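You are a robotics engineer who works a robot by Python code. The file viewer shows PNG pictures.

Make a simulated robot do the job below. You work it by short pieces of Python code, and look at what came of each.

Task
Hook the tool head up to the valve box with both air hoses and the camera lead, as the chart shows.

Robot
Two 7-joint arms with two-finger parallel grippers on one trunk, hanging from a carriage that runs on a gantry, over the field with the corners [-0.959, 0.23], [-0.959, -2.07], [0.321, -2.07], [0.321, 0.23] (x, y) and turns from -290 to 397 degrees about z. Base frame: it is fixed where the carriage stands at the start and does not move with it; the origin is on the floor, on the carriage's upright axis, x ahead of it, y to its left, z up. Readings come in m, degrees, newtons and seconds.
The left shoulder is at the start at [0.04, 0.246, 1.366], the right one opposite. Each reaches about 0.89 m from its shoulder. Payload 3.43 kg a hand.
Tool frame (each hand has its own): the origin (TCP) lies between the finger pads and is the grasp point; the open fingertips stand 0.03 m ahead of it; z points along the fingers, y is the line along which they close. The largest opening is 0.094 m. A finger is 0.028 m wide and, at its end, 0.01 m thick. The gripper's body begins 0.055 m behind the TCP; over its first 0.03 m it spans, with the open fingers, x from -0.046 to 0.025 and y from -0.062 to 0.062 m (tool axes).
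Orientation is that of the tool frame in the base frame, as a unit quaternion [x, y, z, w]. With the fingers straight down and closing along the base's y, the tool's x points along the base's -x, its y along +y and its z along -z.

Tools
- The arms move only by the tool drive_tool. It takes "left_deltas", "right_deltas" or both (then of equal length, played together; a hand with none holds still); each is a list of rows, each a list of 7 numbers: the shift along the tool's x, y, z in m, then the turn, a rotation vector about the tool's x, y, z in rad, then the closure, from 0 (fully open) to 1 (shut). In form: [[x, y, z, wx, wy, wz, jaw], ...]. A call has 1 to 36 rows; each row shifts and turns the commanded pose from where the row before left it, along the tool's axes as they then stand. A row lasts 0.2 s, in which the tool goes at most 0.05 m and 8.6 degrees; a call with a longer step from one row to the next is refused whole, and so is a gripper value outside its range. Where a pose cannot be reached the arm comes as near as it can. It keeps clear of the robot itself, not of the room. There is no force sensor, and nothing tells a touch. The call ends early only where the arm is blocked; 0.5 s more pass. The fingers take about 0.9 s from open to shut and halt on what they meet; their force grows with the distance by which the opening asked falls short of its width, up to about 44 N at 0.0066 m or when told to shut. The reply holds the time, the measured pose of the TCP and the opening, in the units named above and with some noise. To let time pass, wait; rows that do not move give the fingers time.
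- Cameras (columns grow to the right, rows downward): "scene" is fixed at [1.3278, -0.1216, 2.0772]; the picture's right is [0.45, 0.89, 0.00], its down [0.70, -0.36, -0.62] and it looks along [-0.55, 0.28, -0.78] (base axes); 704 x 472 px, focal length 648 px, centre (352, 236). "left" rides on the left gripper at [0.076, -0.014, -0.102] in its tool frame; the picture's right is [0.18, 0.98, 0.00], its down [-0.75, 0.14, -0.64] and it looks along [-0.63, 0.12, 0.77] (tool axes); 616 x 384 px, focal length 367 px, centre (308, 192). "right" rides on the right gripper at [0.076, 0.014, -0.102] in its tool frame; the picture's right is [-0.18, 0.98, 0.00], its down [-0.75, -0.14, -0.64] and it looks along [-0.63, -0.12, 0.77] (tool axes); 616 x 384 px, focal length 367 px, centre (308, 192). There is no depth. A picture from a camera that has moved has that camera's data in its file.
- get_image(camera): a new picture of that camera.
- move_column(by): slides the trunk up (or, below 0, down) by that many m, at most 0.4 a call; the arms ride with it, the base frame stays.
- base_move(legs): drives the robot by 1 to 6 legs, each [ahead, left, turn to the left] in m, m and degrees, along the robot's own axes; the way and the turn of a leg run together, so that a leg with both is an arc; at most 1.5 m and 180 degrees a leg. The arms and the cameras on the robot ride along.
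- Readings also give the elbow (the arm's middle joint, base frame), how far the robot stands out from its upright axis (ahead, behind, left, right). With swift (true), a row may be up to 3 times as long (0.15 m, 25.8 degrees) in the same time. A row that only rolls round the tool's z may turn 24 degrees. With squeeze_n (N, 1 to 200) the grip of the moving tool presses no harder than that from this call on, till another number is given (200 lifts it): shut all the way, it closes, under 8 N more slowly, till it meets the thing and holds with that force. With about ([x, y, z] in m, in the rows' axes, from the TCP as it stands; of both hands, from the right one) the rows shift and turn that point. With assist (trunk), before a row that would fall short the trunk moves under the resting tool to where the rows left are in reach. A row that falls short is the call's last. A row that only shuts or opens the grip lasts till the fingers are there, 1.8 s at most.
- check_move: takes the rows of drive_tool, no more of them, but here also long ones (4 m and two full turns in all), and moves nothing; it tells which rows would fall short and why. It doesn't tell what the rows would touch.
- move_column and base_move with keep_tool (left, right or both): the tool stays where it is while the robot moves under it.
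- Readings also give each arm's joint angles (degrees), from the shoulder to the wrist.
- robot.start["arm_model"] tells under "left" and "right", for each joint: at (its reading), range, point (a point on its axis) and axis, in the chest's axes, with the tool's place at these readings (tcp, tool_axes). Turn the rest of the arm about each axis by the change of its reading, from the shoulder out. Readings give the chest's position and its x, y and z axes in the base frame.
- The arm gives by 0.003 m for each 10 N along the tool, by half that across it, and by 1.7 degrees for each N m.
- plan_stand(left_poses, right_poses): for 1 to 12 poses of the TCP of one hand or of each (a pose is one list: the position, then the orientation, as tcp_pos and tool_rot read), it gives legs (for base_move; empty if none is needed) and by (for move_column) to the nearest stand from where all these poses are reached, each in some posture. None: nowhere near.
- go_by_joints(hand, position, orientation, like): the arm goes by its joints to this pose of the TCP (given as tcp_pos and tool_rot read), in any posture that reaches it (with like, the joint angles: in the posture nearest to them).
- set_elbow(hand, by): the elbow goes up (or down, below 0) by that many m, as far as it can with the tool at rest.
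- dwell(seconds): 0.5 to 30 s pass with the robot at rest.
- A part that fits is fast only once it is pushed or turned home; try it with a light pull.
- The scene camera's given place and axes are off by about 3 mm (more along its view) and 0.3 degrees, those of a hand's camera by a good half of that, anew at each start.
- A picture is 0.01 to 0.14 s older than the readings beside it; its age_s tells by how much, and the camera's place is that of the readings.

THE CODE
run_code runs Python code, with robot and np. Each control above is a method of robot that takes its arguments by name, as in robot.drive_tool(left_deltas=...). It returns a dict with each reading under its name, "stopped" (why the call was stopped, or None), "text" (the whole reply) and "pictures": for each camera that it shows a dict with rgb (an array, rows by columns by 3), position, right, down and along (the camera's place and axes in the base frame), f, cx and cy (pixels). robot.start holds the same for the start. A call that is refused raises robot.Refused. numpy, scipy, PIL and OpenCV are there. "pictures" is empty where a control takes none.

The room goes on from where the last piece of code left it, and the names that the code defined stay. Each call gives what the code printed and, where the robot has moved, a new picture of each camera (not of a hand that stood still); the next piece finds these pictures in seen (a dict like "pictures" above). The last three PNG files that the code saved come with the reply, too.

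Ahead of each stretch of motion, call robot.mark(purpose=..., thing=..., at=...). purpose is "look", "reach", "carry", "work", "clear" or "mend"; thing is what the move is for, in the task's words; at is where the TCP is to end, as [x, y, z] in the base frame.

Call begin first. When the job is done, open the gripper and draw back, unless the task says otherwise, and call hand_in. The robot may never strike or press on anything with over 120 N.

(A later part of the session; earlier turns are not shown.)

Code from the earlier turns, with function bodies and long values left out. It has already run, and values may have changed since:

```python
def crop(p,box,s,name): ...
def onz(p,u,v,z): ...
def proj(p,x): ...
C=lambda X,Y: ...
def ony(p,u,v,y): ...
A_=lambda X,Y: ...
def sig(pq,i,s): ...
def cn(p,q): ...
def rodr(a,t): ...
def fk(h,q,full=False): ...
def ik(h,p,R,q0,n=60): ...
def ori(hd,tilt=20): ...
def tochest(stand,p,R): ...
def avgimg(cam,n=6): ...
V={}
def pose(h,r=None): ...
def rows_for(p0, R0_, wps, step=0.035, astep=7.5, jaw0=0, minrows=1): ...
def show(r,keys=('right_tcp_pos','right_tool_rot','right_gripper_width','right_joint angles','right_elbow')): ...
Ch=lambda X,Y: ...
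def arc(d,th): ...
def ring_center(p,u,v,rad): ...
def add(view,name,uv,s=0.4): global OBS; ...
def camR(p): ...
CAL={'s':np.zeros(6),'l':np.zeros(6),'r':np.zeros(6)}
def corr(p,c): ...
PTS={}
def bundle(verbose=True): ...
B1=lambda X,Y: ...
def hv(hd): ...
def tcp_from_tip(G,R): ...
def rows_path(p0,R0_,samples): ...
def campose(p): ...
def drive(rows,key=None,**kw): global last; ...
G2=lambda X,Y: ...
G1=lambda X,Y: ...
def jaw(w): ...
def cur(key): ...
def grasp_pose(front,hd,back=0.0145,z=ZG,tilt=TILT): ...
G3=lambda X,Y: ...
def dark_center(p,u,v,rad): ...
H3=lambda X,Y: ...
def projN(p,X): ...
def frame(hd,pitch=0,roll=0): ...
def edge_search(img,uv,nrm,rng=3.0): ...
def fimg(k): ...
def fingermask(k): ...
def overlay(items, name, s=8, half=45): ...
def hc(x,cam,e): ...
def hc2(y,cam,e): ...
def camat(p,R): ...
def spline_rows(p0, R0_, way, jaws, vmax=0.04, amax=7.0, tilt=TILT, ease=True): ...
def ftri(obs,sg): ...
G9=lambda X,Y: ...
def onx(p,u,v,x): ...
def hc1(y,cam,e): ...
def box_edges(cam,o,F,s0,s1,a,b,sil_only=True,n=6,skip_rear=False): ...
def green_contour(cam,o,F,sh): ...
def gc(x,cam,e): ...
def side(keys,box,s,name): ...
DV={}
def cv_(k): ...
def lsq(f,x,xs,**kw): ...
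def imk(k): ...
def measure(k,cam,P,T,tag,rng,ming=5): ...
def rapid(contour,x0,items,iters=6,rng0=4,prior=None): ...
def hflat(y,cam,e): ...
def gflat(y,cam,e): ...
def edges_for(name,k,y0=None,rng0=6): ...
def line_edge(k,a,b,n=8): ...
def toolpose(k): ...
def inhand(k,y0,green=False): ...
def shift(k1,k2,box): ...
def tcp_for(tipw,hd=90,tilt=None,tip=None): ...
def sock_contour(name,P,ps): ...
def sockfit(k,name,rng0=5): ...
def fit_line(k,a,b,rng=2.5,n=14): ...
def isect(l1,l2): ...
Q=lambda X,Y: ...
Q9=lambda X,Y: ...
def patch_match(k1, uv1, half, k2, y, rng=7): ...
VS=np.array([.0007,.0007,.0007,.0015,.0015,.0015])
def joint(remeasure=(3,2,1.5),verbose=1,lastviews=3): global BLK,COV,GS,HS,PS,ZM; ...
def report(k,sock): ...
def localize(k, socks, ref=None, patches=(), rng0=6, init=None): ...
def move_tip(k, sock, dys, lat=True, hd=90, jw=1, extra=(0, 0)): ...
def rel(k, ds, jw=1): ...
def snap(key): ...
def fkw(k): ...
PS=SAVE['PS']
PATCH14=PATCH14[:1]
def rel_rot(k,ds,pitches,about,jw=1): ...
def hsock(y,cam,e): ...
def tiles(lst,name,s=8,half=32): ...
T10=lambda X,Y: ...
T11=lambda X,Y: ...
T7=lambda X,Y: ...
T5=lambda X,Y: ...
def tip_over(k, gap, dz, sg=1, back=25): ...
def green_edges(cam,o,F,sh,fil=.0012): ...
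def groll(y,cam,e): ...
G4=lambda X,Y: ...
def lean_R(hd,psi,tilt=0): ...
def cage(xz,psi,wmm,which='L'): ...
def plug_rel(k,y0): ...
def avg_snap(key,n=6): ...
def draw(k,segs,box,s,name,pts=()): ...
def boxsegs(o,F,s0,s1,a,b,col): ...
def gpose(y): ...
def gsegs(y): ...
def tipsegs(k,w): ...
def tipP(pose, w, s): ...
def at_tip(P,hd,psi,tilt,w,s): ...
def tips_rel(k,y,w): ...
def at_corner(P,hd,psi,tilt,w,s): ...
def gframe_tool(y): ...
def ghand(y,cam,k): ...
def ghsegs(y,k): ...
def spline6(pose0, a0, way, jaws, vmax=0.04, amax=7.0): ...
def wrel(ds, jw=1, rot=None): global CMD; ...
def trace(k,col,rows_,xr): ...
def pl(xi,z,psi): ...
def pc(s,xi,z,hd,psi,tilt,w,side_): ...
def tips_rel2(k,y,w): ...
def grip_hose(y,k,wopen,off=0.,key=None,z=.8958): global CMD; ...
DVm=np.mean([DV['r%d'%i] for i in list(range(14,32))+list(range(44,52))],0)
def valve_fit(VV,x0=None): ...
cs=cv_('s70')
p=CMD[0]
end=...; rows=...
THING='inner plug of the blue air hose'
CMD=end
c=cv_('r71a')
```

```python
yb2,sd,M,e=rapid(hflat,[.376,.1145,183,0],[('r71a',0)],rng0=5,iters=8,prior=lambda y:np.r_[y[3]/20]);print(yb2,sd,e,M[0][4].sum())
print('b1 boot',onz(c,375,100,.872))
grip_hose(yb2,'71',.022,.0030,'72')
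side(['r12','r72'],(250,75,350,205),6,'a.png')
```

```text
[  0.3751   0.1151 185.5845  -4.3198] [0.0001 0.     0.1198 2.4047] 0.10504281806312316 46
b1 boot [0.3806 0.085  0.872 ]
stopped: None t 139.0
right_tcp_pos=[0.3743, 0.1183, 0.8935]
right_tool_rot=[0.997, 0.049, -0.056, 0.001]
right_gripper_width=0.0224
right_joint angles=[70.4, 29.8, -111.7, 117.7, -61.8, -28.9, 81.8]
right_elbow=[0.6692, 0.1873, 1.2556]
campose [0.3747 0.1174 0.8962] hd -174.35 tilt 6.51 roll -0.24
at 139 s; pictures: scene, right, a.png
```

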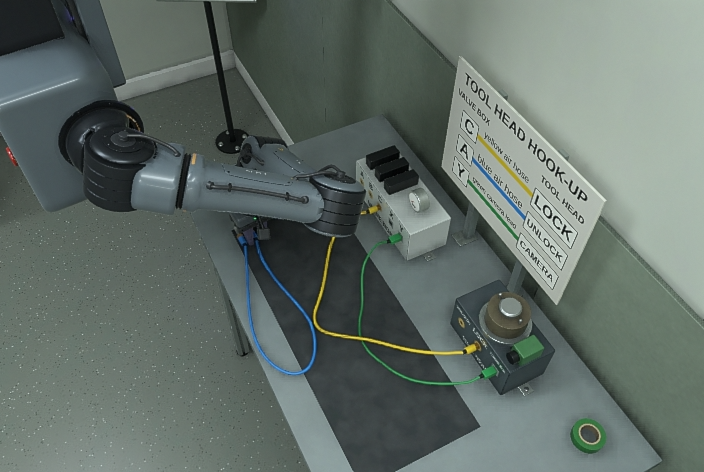

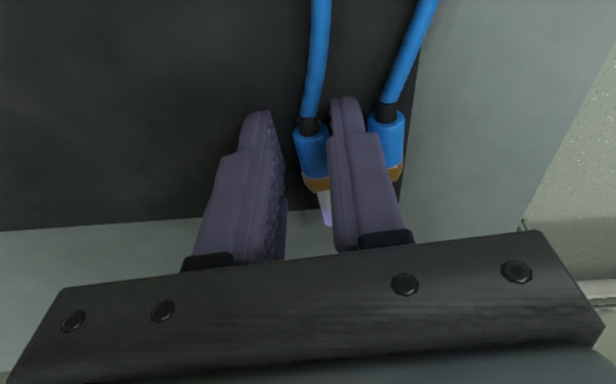

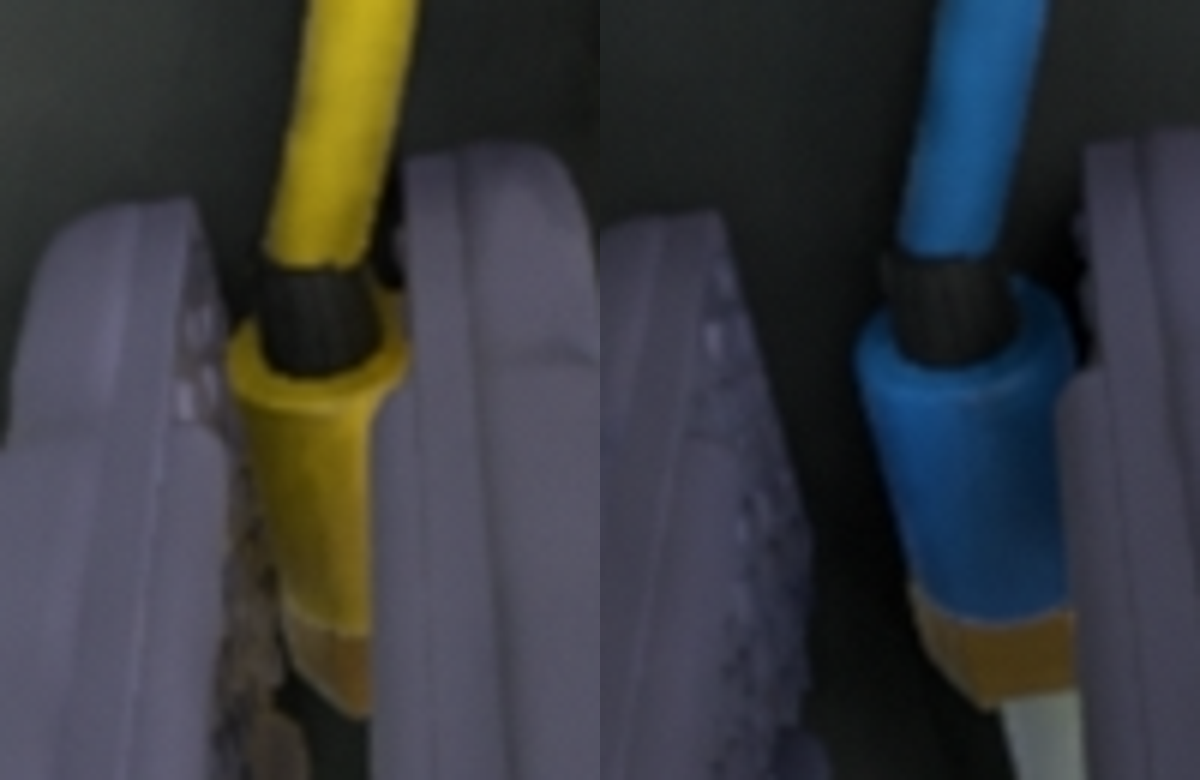

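```python
drive([[0,0,0,0,0,0,1.0]],'73')
side(['r12','r65','r73'],(280,105,325,205),9,'a.png')
def edge_rows(k,col):
    im=V[k]['rgb'].astype(float);pr=im[:,303:309].mean(1);g=np.linalg.norm(np.diff(pr,axis=0),axis=1);out=[]
    for a,b in((133,143),(176,185),(189,199)):
        i=a+g[a:b].argmax();w=g[i-1:i+2];out.append(round(i+1+((w*[-1,0,1]).sum()/w.sum()),2))
    return out
for k in ['r12','r14','r65','r66','r73']:print(k,edge_rows(k,0))
```

```text
stopped: None t 139.8
right_tcp_pos=[0.3746, 0.1183, 0.8935]
right_tool_rot=[0.997, 0.049, -0.056, 0.001]
right_gripper_width=0.0122
right_joint angles=[70.4, 29.8, -111.7, 117.7, -61.8, -28.9, 81.8]
right_elbow=[0.6688, 0.185, 1.2516]
campose [0.3749 0.1175 0.8962] hd -174.37 tilt 6.5 roll -0.24
r12 [np.float64(137.91), np.float64(180.84), np.float64(193.83)]
r14 [np.float64(137.84), np.float64(177.86), np.float64(199.35)]
r65 [np.float64(138.07), np.float64(181.02), np.float64(194.24)]
r66 [np.float64(137.99), np.float64(181.83), np.float64(193.05)]
r73 [np.float64(136.84), np.float64(178.99), np.float64(193.76)]
at 140 s; pictures: scene, right, a.png
```

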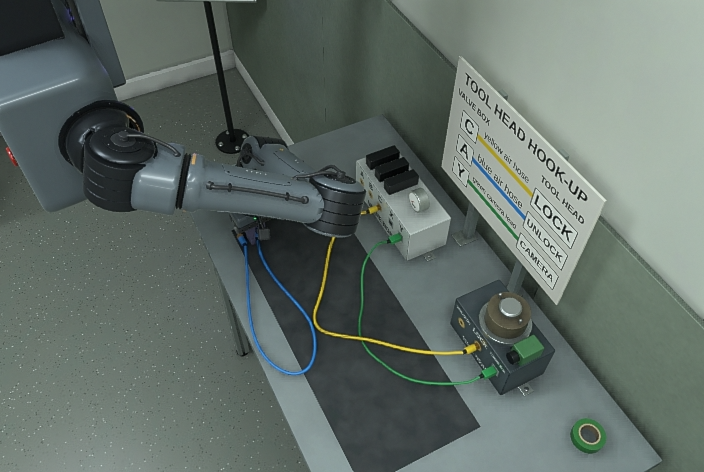

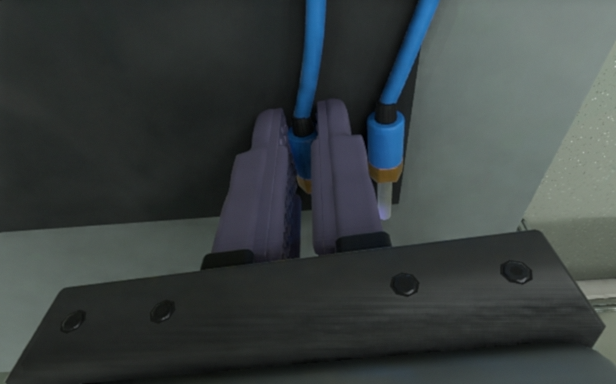

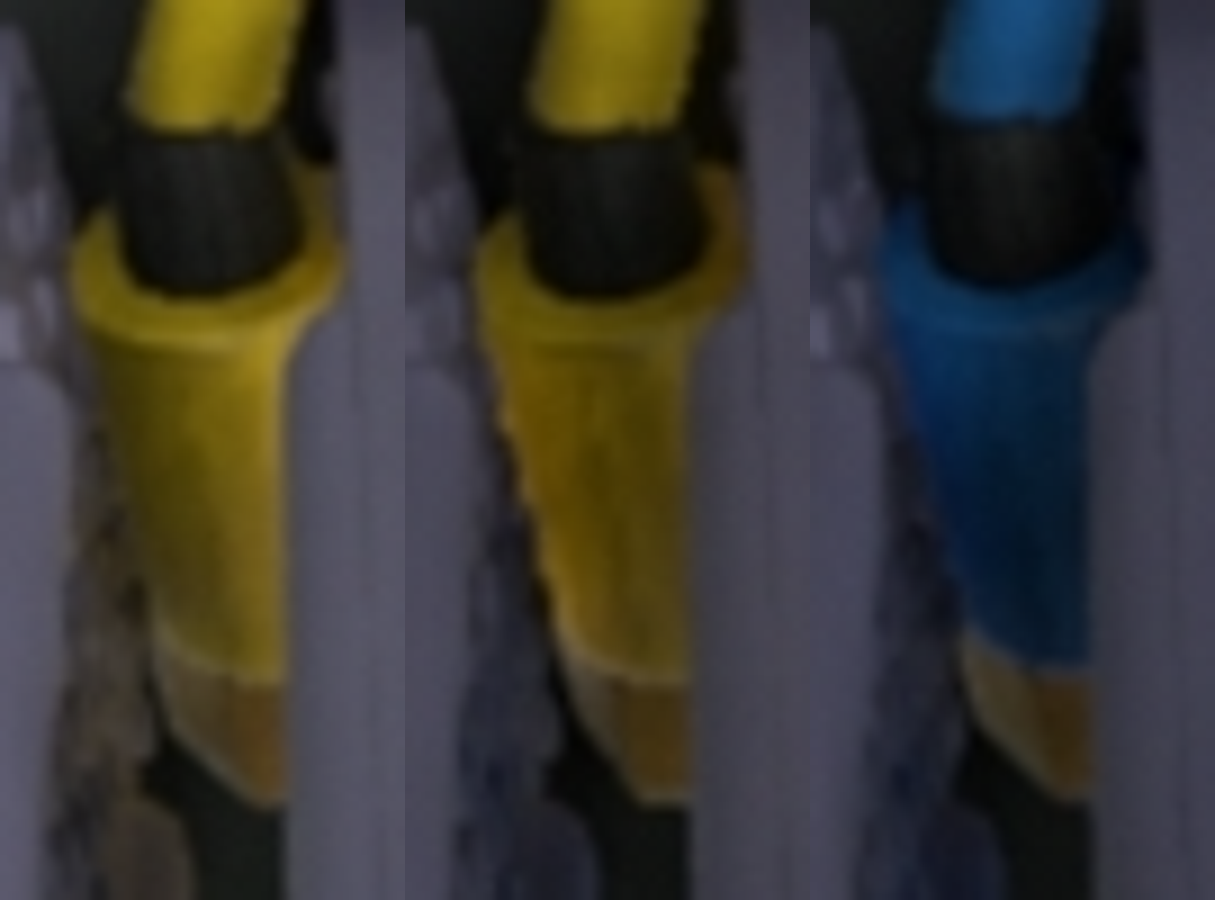

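```python
pe,Re=tcp_for(PTS['UN']+[-.0002,-.012,0],90,6.3);pe[2]=.9396;print(pe)
rows,end=spline6(CMD,(185.6,6.4,0),[(0.375,0.123,0.925,183,6.4,0),(0.43,0.18,0.98,150,6.4,0),(0.60,0.245,1.01,110,6.3,0),(0.755,0.285,0.995,92,6.3,0),(pe[0]-.003,pe[1]-.017,pe[2]+.008,90,6.3,0),(*pe,90,6.3,0)],[1]*7)
print(len(rows),robot.check_move(right_deltas=rows)['text'])
robot.mark(purpose='carry',thing='blue air hose plug to UNLOCK',at=[float(x) for x in end[0]])
drive(rows,'74');CMD=end
localize('r74',['UN','LOCK'],'r14',PATCH14,init=DVm);report('r74','UN');print(edge_rows('r74',0))
crop(V['r74'],(0,0,616,384),2,'a.png')
```

```text
[0.8111 0.3353 0.9396]
22 every row is in reach
stopped: None t 144.7
right_tcp_pos=[0.8134, 0.3364, 0.9367]
right_tool_rot=[-0.705, 0.707, 0.04, 0.039]
right_gripper_width=0.0122
right_joint angles=[78.3, 70.3, -105.0, 79.4, -57.5, -0.9, 105.2]
right_elbow=[0.8472, 0.0546, 1.326]
campose [0.8117 0.3345 0.9375] hd 89.92 tilt 6.53 roll 0.02
loc r74 [-0.36 -0.58  0.07  0.47 -0.84 -0.43] n [4, 4] 1 rms 0.83 patch res [-2.  0.]
r74 tip [0.8122 0.391  0.9132] tip-socket mm [  0.89 -13.2   -3.58] axis hd 89.91 pitch 0.14 roll -0.03
[np.float64(136.83), np.float64(179.1), np.float64(199.57)]
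at 145 s; pictures: scene, right, a.png
```

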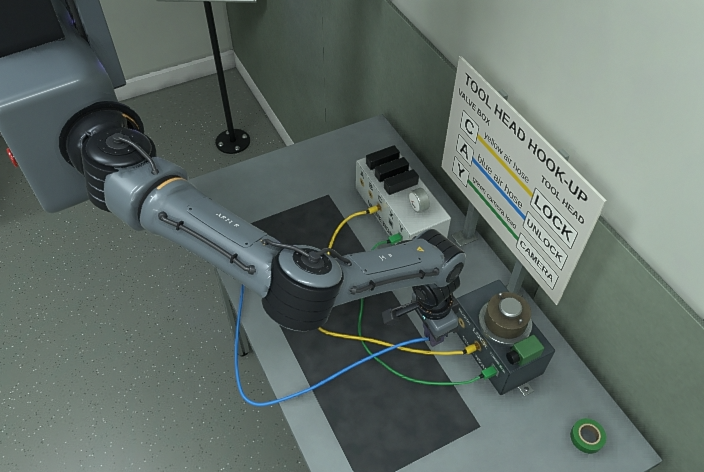

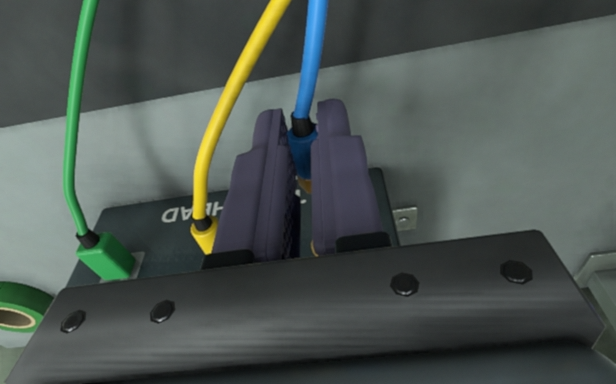

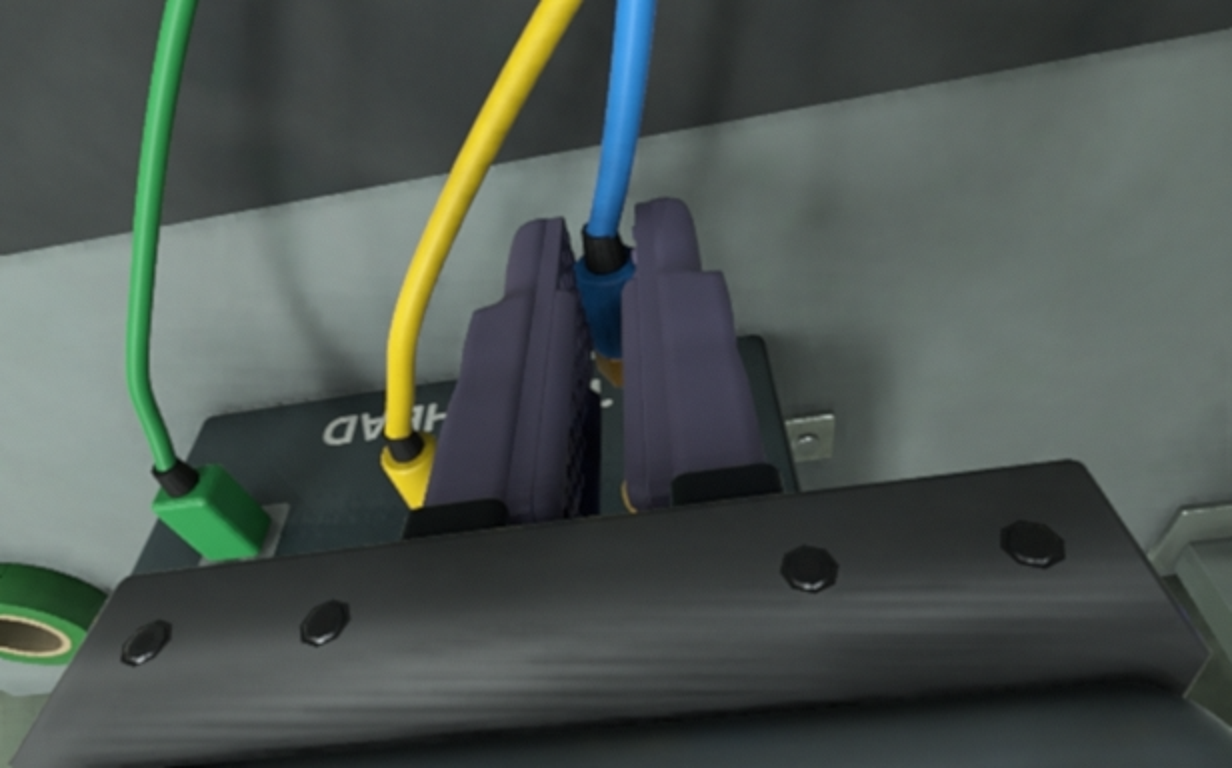

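```python
side(['r14','r19'],(60,120,616,270),1.6,'a.png')
crop(V['r74'],(70,150,430,290),4,'b.png')
c=cv_('r74');yf=PTS['LOCK'][1]
for uv in [(380,169),(104,209),(175,216),(141,256)]:
    X=ony(c,*uv,yf);print(uv,X,[proj(cv_(k),X).round(1) for k in ['r14','r19','r22','r44','r31']])
```

```text
(380, 169) [0.7783 0.4041 0.8671] [array([477. , 151.3]), array([481.5, 135.1]), array([486.1, 119.3]), array([599.9, 103.5]), array([459.7, 104.6])]
(104, 209) [0.962  0.4041 0.8652] [array([186.3, 193.9]), array([180.5, 180. ]), array([169.6, 167.7]), array([267.4, 154.5]), array([184.6, 148.7])]
(175, 216) [0.9075 0.4041 0.8811] [array([264.9, 199.8]), array([261.9, 185.2]), array([254.5, 172.2]), array([361.8, 158.4]), array([259.3, 151.2])]
(141, 256) [0.9216 0.4041 0.9086] [array([237.5, 239.3]), array([233.2, 224.9]), array([223.4, 212.9]), array([340.6, 199.5]), array([233.2, 184.6])]
at 145 s; pictures: a.png, b.png
```

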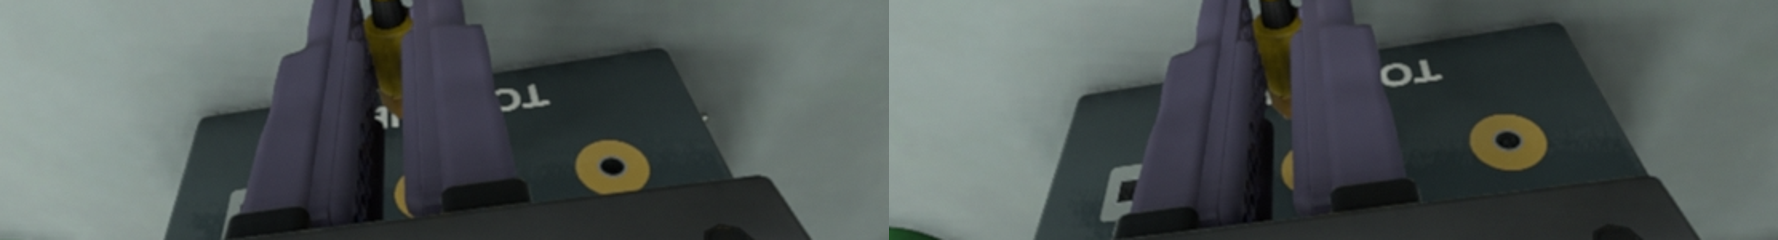

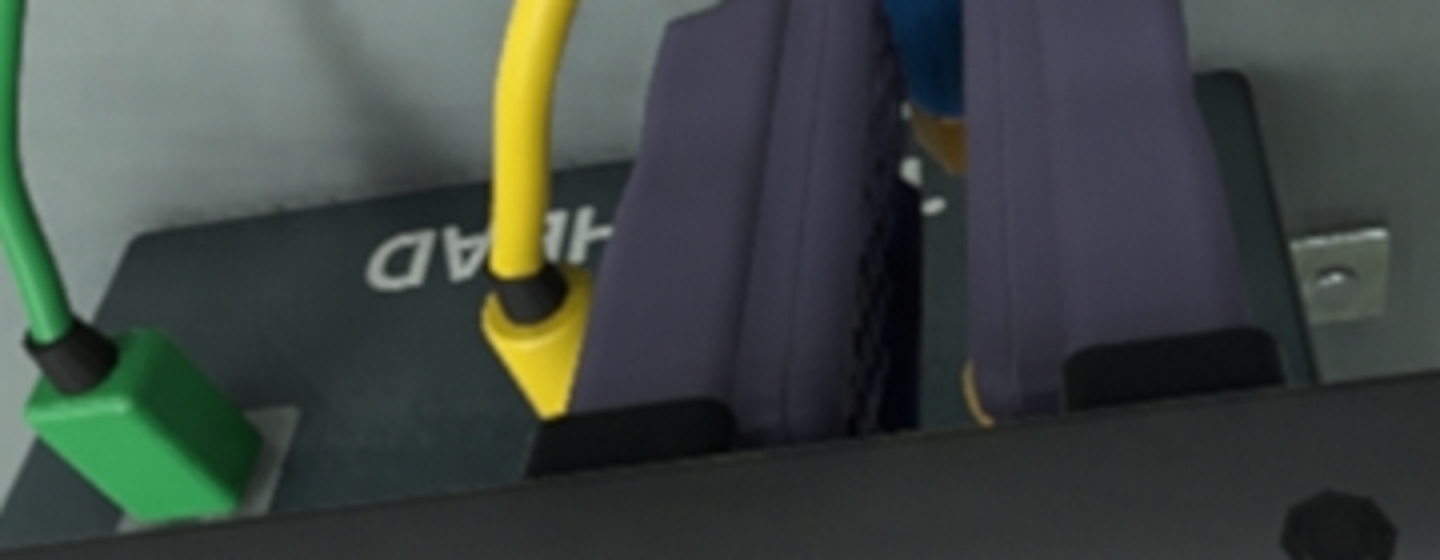

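```python
def yface(x):return PTS['UN'][1]+(PTS['CAM'][1]-PTS['UN'][1])*(x-PTS['UN'][0])/(PTS['CAM'][0]-PTS['UN'][0])
def boxc(y,cam,e):
    P=[];T=[]
    for z in np.linspace(.869,.93,16):P+=[[y[0],yface(y[0]),z],[y[1],yface(y[1]),z]];T+=[[0,0,1]]*2
    for x in np.r_[np.linspace(.7815,.80,8),np.linspace(.805,.935,14),np.linspace(.94,.958,8)]:P.append([x,yface(x),y[2]+y[3]*(x-.87)/.1]);T.append([1,0,0])
    return np.array(P),np.array(T,float),np.ones(len(P),bool)
boxc.xs=np.full(4,1e-3)
for ks in (['r14'],['r19'],['r22'],['r14','r18','r19','r22']):
    BX,sd,M,e=rapid(boxc,[.7775,.963,.865,0],[(k,0) for k in ks],rng0=5);print(ks,(BX*1e3).round(2),round(e,2),[int(m[4].sum()) for m in M])
def loc_head(k,socks,patches,rng0=5):
    DV[k]=DVm.copy()
    def cam(d):return corr(corr(V[k],d),CAL['r'])
    pm=[]
    for ref,uv,half in patches:
        y=yface(.9);u2,dd,cc=patch_match(ref,uv,half,k,y)
        if cc>.8:pm.append((ony(cv_(ref),*uv,y),u2))
        else:print('weak',ref,cc)
    for it in range(7):
        M=[];r_=max(1.5,rng0*.65**it)
        for n in socks:
            P,T,tag=sock_contour(n,PTS[n],PS);M.append((P,*measure(k,cam(DV[k]),P,T,tag,min(r_,2.5),ming=8)))
        P,T,tag=boxc(BX,0,0);M.append((P,*measure(k,cam(DV[k]),P,T,tag,r_,ming=8)))
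        def f(d):
            c=cam(d);return np.concatenate([(d-DVm)/VS]+[(proj(c,X)-u)/.2 for X,u in pm]+[((projN(c,P)-q)*n).sum(1)[ok]/.4 for P,q,n,ok in M])
        DV[k],sd,fun=lsq(f,DV[k],np.full(6,1e-3),nf=12)
    print('loc',k,(DV[k]*1e3).round(2),'n',[int(m[3].sum()) for m in M],'rms',np.sqrt(np.mean(fun[6:]**2)).round(2),'patch',fun[6:6+2*len(pm)].round(1));return M
PD=[('r31',tuple(proj(cv_('r31'),np.array([.9075,.4041,.8811]))),(12,9))]
for pt,so in(([],[]),(PD,[]),(PD,['UN','CAM'])):
    M=loc_head('r74',so,pt);report('r74','UN')
draw('r74',[],(70,150,430,290),4,'a.png',pts=[(p,'red') for m in M for p in m[0][m[3]]])
```

```text
['r14'] [778.3  962.78 864.99  -0.04] 0.04 [50]
['r19'] [778.37 962.74 865.05   0.06] 0.04 [53]
['r22'] [778.4  962.48 865.16   0.16] 0.05 [55]
['r14', 'r18', 'r19', 'r22'] [778.35 962.7  865.04   0.05] 0.1 [50, 51, 53, 55]
loc r74 [-1.45 -0.77  1.2  -1.15 -0.41 -1.12] n [38] rms 0.6 patch []
r74 tip [0.8133 0.3917 0.9125] tip-socket mm [  2.01 -12.53  -4.28] axis hd 89.95 pitch 0.23 roll -0.06
loc r74 [-1.3  -0.95  1.43 -1.76 -0.82 -0.7 ] n [38] rms 1.08 patch [ 5.3 -1.6]
r74 tip [0.8133 0.3918 0.9123] tip-socket mm [  1.97 -12.4   -4.48] axis hd 89.92 pitch 0.27 roll -0.06
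loc r74 [-1.48 -0.78  1.4  -1.15 -0.13 -0.6 ] n [4, 11, 39] rms 1.19 patch [ 5.5 -1.8]
r74 tip [0.8133 0.3918 0.9123] tip-socket mm [  2.03 -12.39  -4.41] axis hd 89.94 pitch 0.24 roll -0.02
at 145 s; pictures: a.png
```

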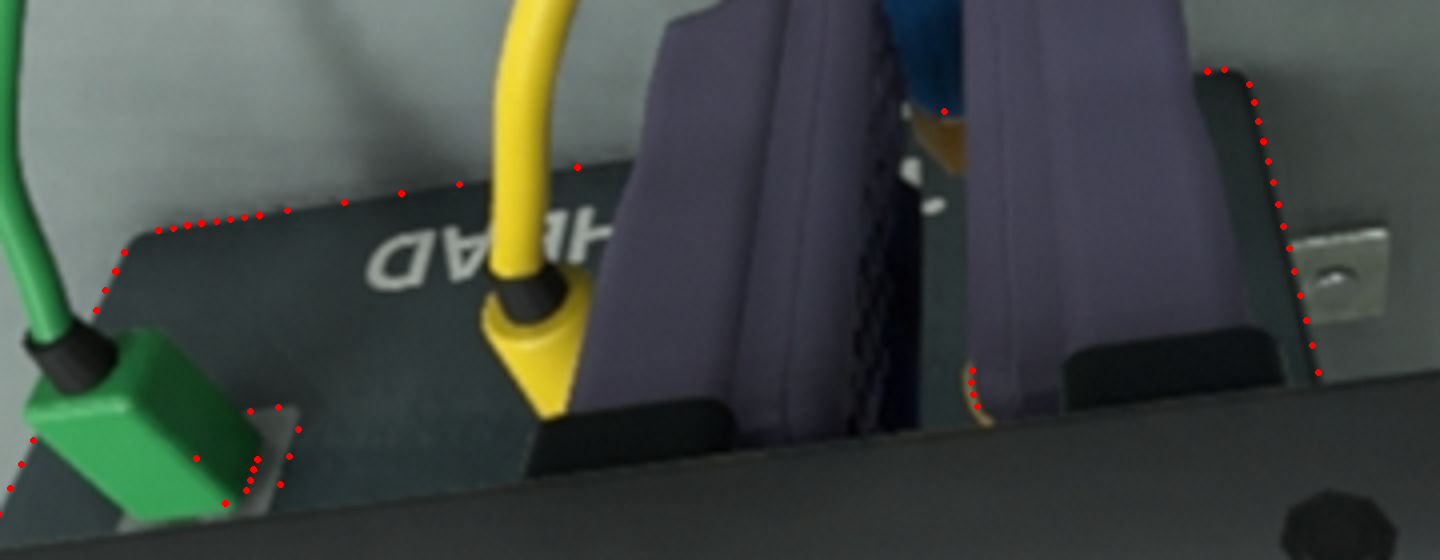

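```python
robot.mark(purpose='work',thing='blue air hose plug into UNLOCK',at=[.811,.378,.94])
drive(wrel([(-.8,4.5,1.5),(-.4,4.5,.8),(0,2.5,0)]),'75')
for pt,so in(([],[]),(PD,['UN','CAM'])):
    M=loc_head('r75',so,pt);report('r75','UN')
localize('r75',['UN','CAM'],'r31',[(PD[0][1],PD[0][2],yface(.9))],init=DVm);report('r75','UN')
side(['r19','r75'],(290,195,335,255),14,'a.png');crop(V['r75'],(70,130,430,270),4,'b.png')
```

```text
stopped: None t 145.7
right_tcp_pos=[0.8109, 0.3471, 0.9383]
right_tool_rot=[-0.705, 0.707, 0.04, 0.039]
right_gripper_width=0.0122
right_joint angles=[78.5, 68.6, -104.5, 77.1, -58.2, -0.3, 104.8]
right_elbow=[0.8397, 0.0587, 1.3275]
campose [0.8101 0.3469 0.9406] hd 89.96 tilt 6.43 roll -0.06
loc r75 [-1.5  -1.55  0.81 -1.02 -0.26  0.33] n [43] rms 0.4 patch []
r75 tip [0.8116 0.4032 0.9151] tip-socket mm [ 0.27 -0.95 -1.62] axis hd 89.93 pitch 0.13 roll -0.06
loc r75 [ 0.39 -1.57  1.75 -1.42 -7.91  1.52] n [9, 16, 43] rms 1.09 patch [ 3.5 -1.5]
r75 tip [0.8112 0.4041 0.9145] tip-socket mm [-0.04 -0.1  -2.26] axis hd 89.57 pitch 0.1 roll -0.32
loc r75 [-0.59 -1.46 -0.15  0.47 -0.22  0.33] n [11, 16] 1 rms 0.76 patch res [ 1.5 -0. ]
r75 tip [0.8105 0.4026 0.9157] tip-socket mm [-0.76 -1.58 -1.08] axis hd 89.93 pitch 0.05 roll -0.05
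at 146 s; pictures: scene, right, a.png, b.png
```

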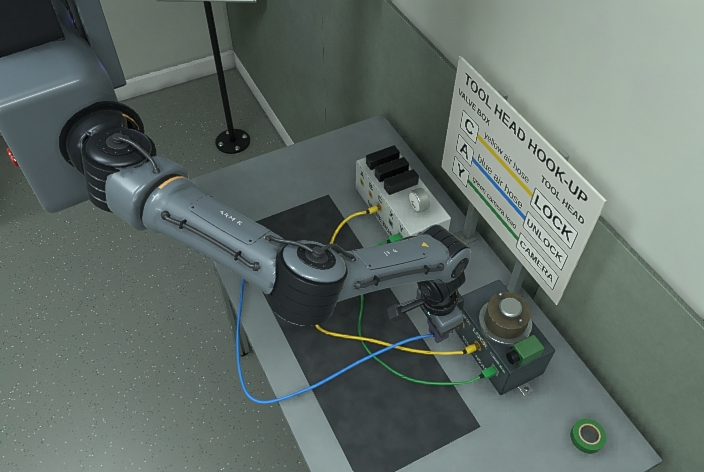

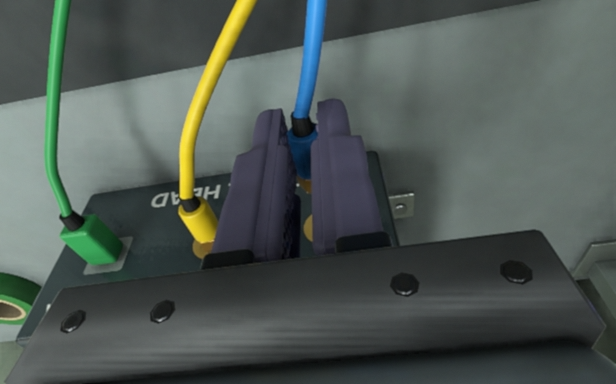

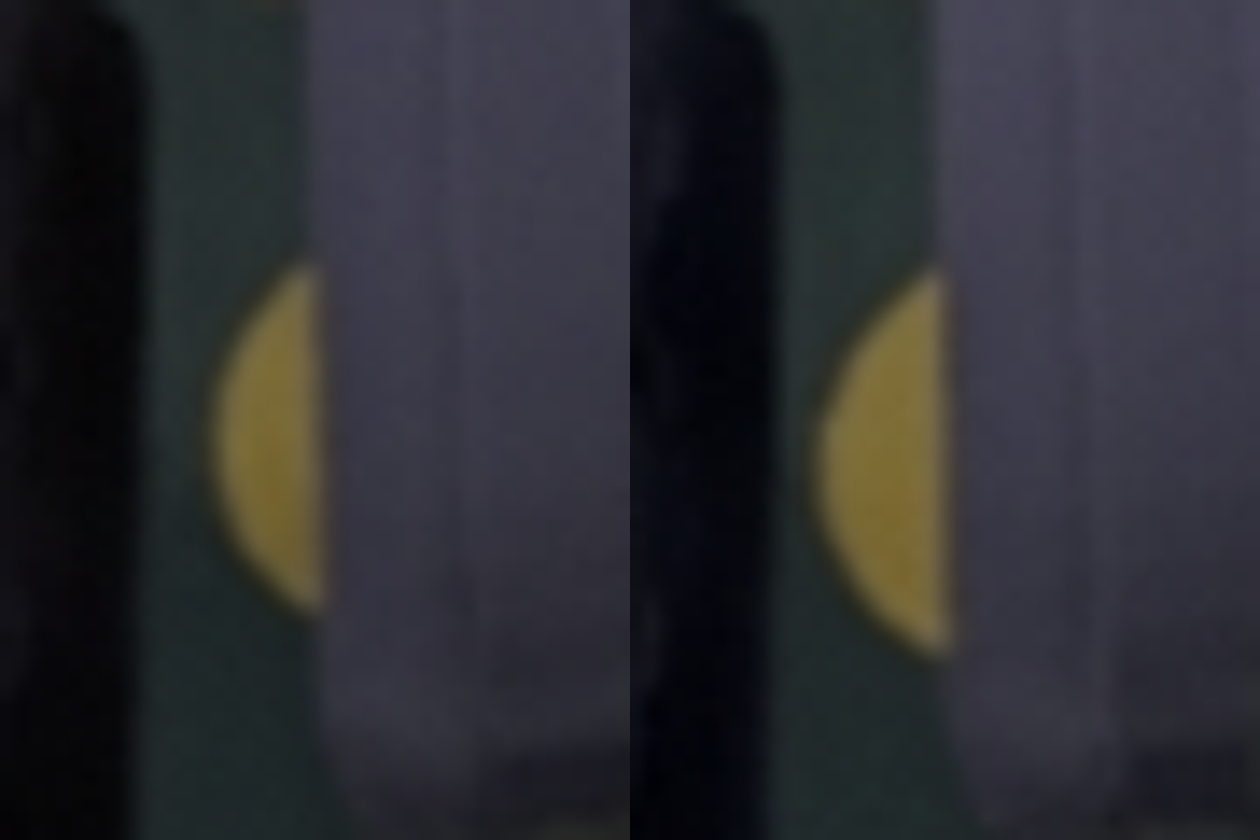

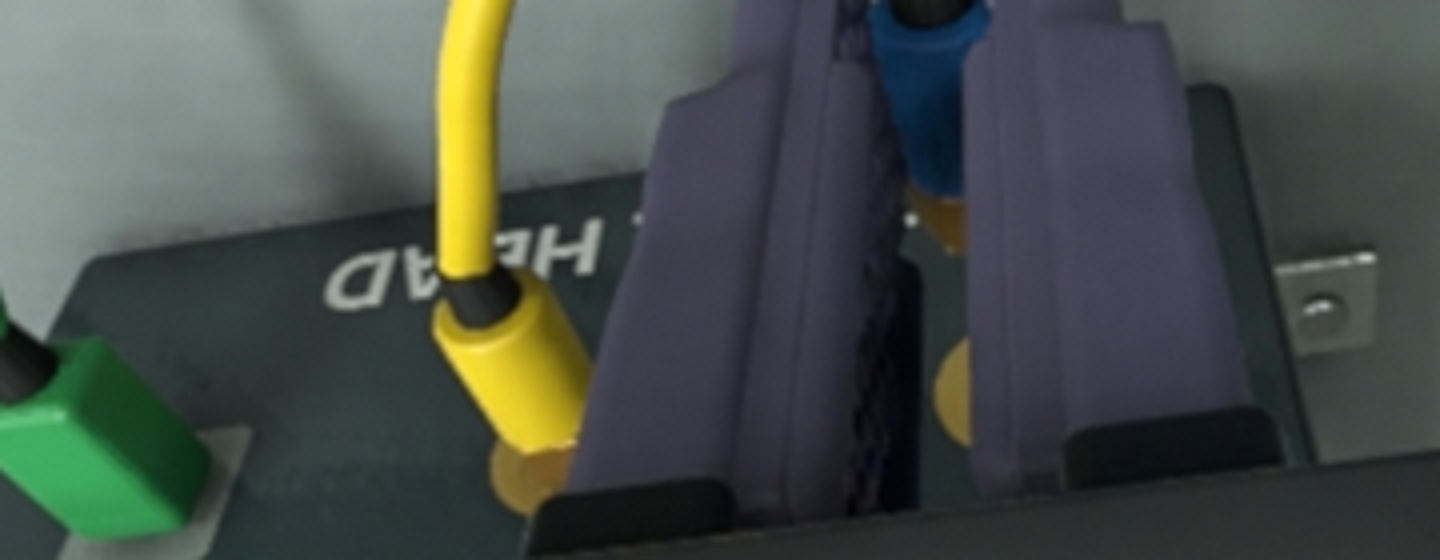

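```python
drive(wrel([(.6,2,-.6),(0,2.7,0),(0,3,0)]),'76')
M=loc_head('r76',[],[]);report('r76','UN')
localize('r76',['UN','CAM','LOCK'],'r31',[(PD[0][1],PD[0][2],yface(.9))],init=DVm);report('r76','UN')
side(['r21','r76'],(290,185,335,245),14,'a.png')
```

```text
stopped: None t 146.7
right_tcp_pos=[0.8106, 0.3536, 0.9365]
right_tool_rot=[-0.706, 0.706, 0.038, 0.039]
right_gripper_width=0.0122
right_joint angles=[78.4, 67.1, -104.4, 74.7, -58.6, 0.6, 104.2]
right_elbow=[0.8375, 0.0679, 1.3236]
campose [0.812  0.3532 0.9399] hd 89.92 tilt 6.29 roll -0.01
loc r76 [-0.05 -1.53  1.31 -0.58 -0.18 -0.39] n [45] rms 0.54 patch []
r76 tip [0.8121 0.41   0.914 ] tip-socket mm [ 0.86  5.84 -2.74] axis hd 89.93 pitch -0.03 roll -0.04
loc r76 [ 0.72 -1.57  0.54  0.12  0.78 -0.54] n [11, 16, 19] 1 rms 1.22 patch res [0.8 0.1]
r76 tip [0.8111 0.4095 0.9144] tip-socket mm [-0.18  5.35 -2.32] axis hd 89.97 pitch -0.07 roll 0.0
at 147 s; pictures: scene, right, a.png
```

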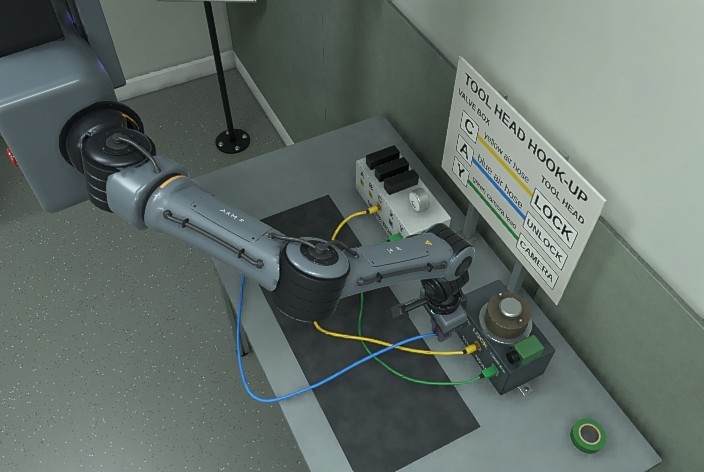

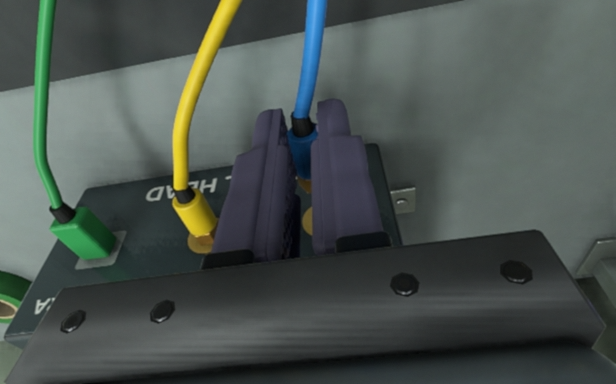

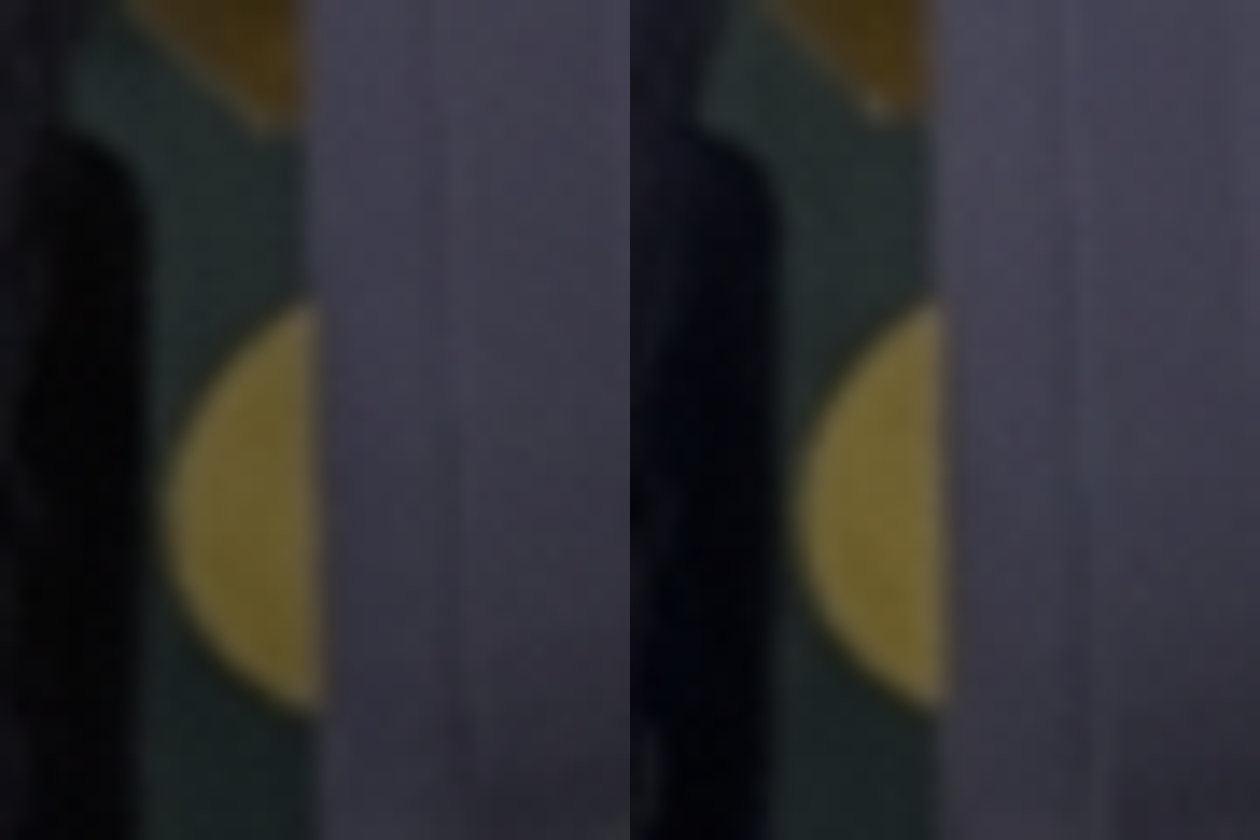

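```python
drive(wrel([(0,3.5,0),(0,4.7,0),(0,4.7,0),(0,4.5,.2),(0,4.3,.2),(0,4,.2),(0,3.7,0),(0,3.3,0)],rot=[(0,0,0),(0,0,0),(.1,0,0),(.2,0,0),(.2,0,0),(.2,0,0),(.2,0,0),(.1,0,0)]),'77')
M=loc_head('r77',[],[]);report('r77','UN')
side(['r28','r77'],(280,150,340,230),11,'a.png')
```

```text
stopped: None t 148.7
right_tcp_pos=[0.8113, 0.3778, 0.9378]
right_tool_rot=[-0.706, 0.706, 0.038, 0.039]
right_gripper_width=0.0122
right_joint angles=[78.3, 62.4, -103.8, 67.4, -59.4, 2.7, 102.3]
right_elbow=[0.8204, 0.09, 1.3213]
campose [0.8113 0.3794 0.9391] hd 89.93 tilt 6.33 roll 0.11
loc r77 [-0.04 -3.85  5.2   0.03 -0.46 -0.42] n [40] rms 0.57 patch []
r77 tip [0.8115 0.4373 0.9087] tip-socket mm [ 0.25 33.12 -8.05] axis hd 89.93 pitch -0.04 roll 0.07
at 149 s; pictures: scene, right, a.png
```

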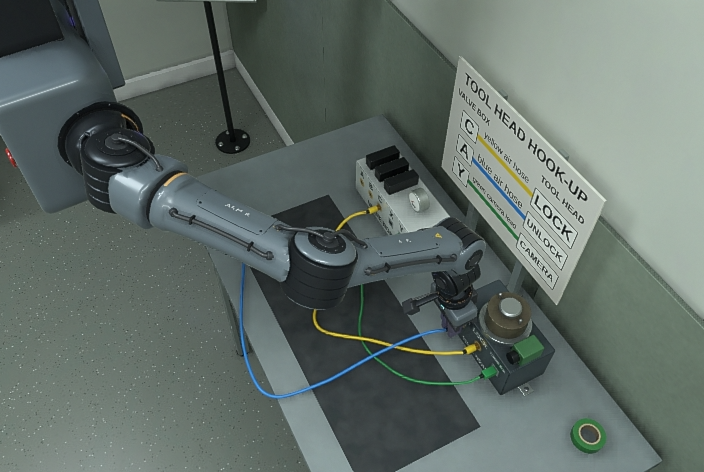

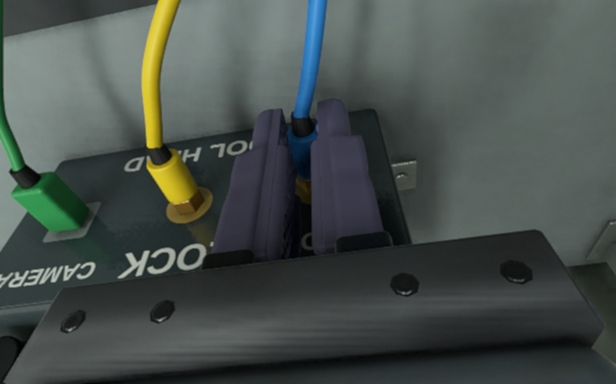

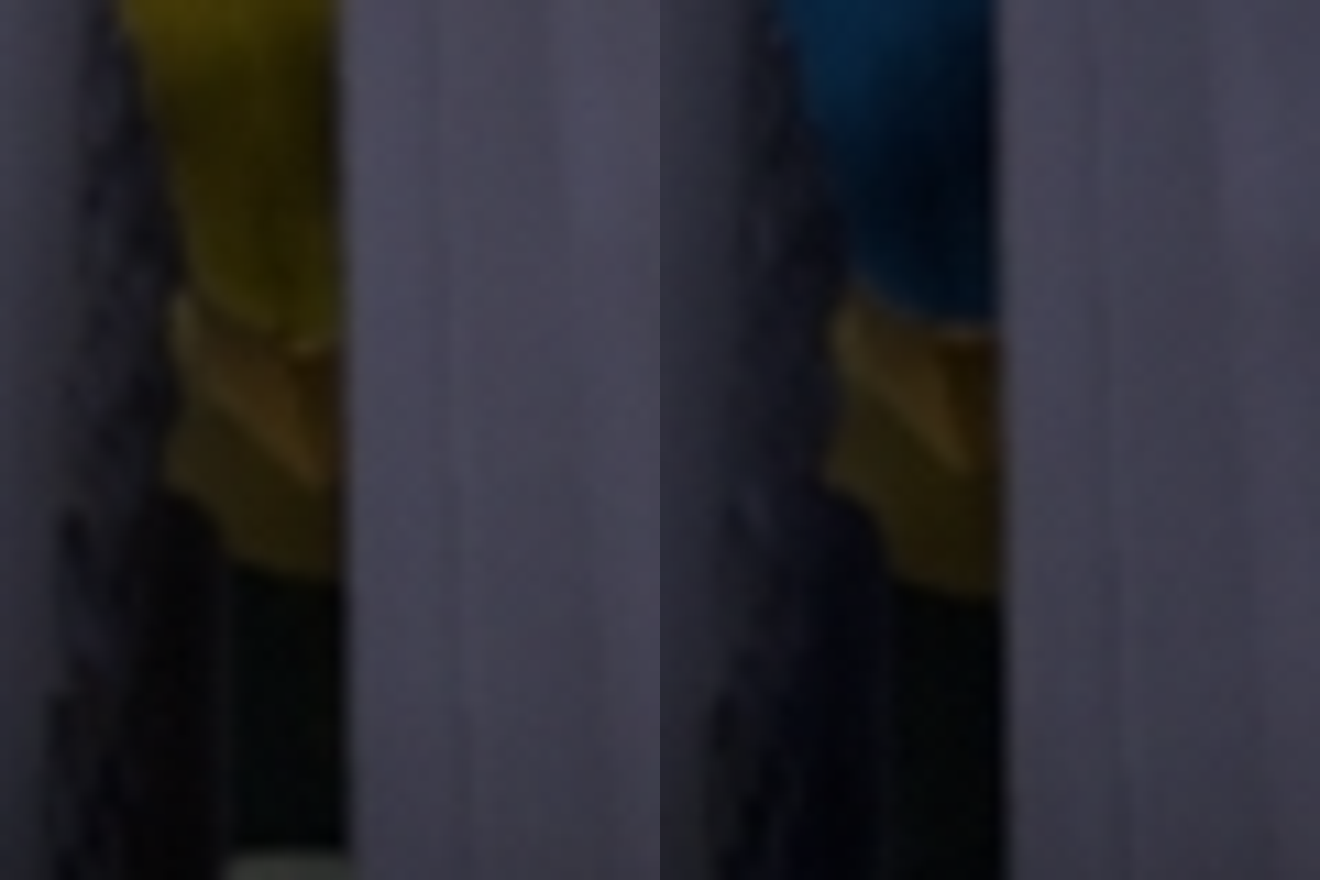

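```python
drive(wrel([(0,1.8,0),(0,1.7,0)],rot=[(.15,0,0),(.15,0,0)]),'78')
for k in ['r77','r78']:localize(k,['CAM','LOCK'],init=DVm,rng0=4);report(k,'UN')
print(shift('r77','r78',(120,243,200,280)),edge_rows('r77',0),edge_rows('r78',0))
side(['r28','r77','r78'],(285,160,325,220),11,'a.png')
```

```text
stopped: None t 149.2
right_tcp_pos=[0.8111, 0.3802, 0.9392]
right_tool_rot=[0.707, -0.706, -0.037, -0.038]
right_gripper_width=0.0122
right_joint angles=[78.3, 62.0, -103.8, 66.8, -59.5, 3.0, 101.9]
right_elbow=[0.8196, 0.0909, 1.3203]
campose [0.8114 0.3793 0.9408] hd 90.09 tilt 6.23 roll 0.08
loc r77 [-0.37 -2.16 -0.99  0.57 -1.21  1.8 ] n [19, 31] 0 rms 1.06 patch res []
r77 tip [0.8115 0.4339 0.9141] tip-socket mm [ 0.24 29.74 -2.62] axis hd 89.81 pitch -0.06 roll 0.14
loc r78 [-0.14 -2.51  0.81  0.37 -0.1   1.24] n [18, 30] 0 rms 1.1 patch res []
r78 tip [0.8112 0.435  0.9143] tip-socket mm [-0.04 30.81 -2.41] axis hd 90.03 pitch -0.14 roll 0.13
[-1.81 -2.22] [np.float64(136.83), np.float64(179.11), np.float64(192.9)] [np.float64(136.82), np.float64(179.12), np.float64(192.79)]
at 149 s; pictures: scene, a.png
```

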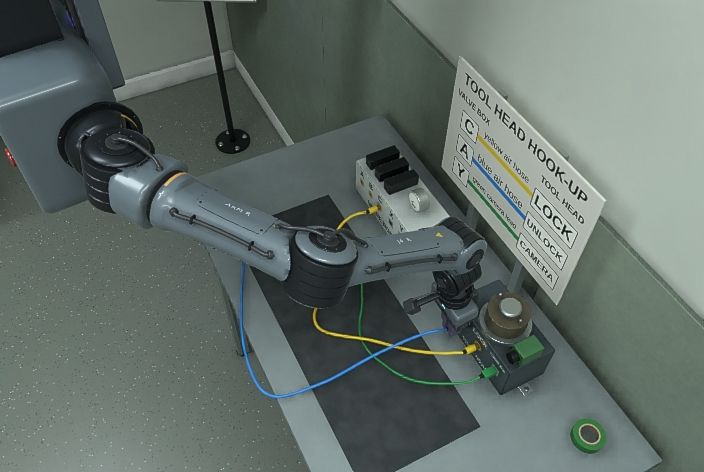

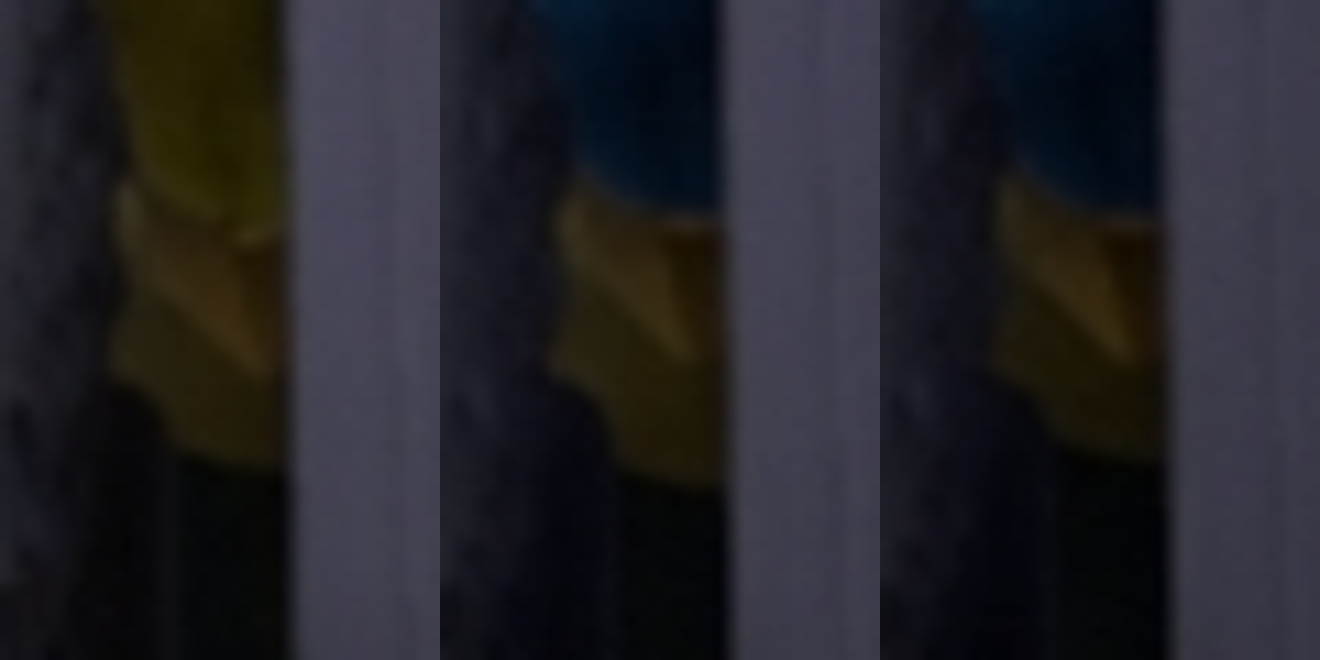

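```python
drive(wrel([(0,1.2,0),(0,0,0),(0,-5.5,0),(0,-5.5,0),(0,-3,0),(0,-1.9,0)],rot=[(.1,0,0),(0,0,0),(-.6,0,0),(-.6,0,0),(-.2,0,0),(0,0,0)]),'79')
localize('r79',['CAM','LOCK'],init=DVm,rng0=4);report('r79','UN')
print(shift('r78','r79',(120,243,200,280)),edge_rows('r79',0))
side(['r30','r78','r79'],(285,160,325,220),11,'a.png')
crop(V['s79'],(190,200,330,420),4.5,'b.png')
cs=cv_('s79')
for uv in [(243,265),(241,310),(246,360),(262,390),(285,397),(330,378),(380,352)]:print(uv,onz(cs,*uv,.868).round(3))
print([onz(cs,*uv,.8635).round(3) for uv in [(240,355),(290,445),(205,240)]])
```

```text
stopped: None t 150.6
right_tcp_pos=[0.8108, 0.3801, 0.9394]
right_tool_rot=[0.706, -0.706, -0.038, -0.041]
right_gripper_width=0.0122
right_joint angles=[78.0, 62.8, -103.5, 68.1, -59.5, 2.1, 102.3]
right_elbow=[0.823, 0.089, 1.3196]
campose [0.8116 0.3785 0.9399] hd 90.09 tilt 6.33 roll -0.3
loc r79 [ 0.26 -1.21  0.76  0.45  0.18  2.34] n [19, 30] 0 rms 1.06 patch res []
r79 tip [0.8113 0.4351 0.9145] tip-socket mm [-0.02 30.95 -2.28] axis hd 90.0 pitch -0.03 roll -0.19
[-0.17 -0.96] [np.float64(136.85), np.float64(179.13), np.float64(192.04)]
(243, 265) [0.433 0.063 0.868]
(241, 310) [0.544 0.015 0.868]
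(246, 360) [ 0.662 -0.019  0.868]
(262, 390) [ 0.739 -0.015  0.868]
(285, 397) [0.774 0.02  0.868]
(330, 378) [0.777 0.118 0.868]
(380, 352) [0.772 0.236 0.868]
[array([ 0.643, -0.026,  0.864]), array([ 0.866, -0.01 ,  0.864]), array([0.32 , 0.01 , 0.864])]
at 151 s; pictures: scene, a.png, b.png
```

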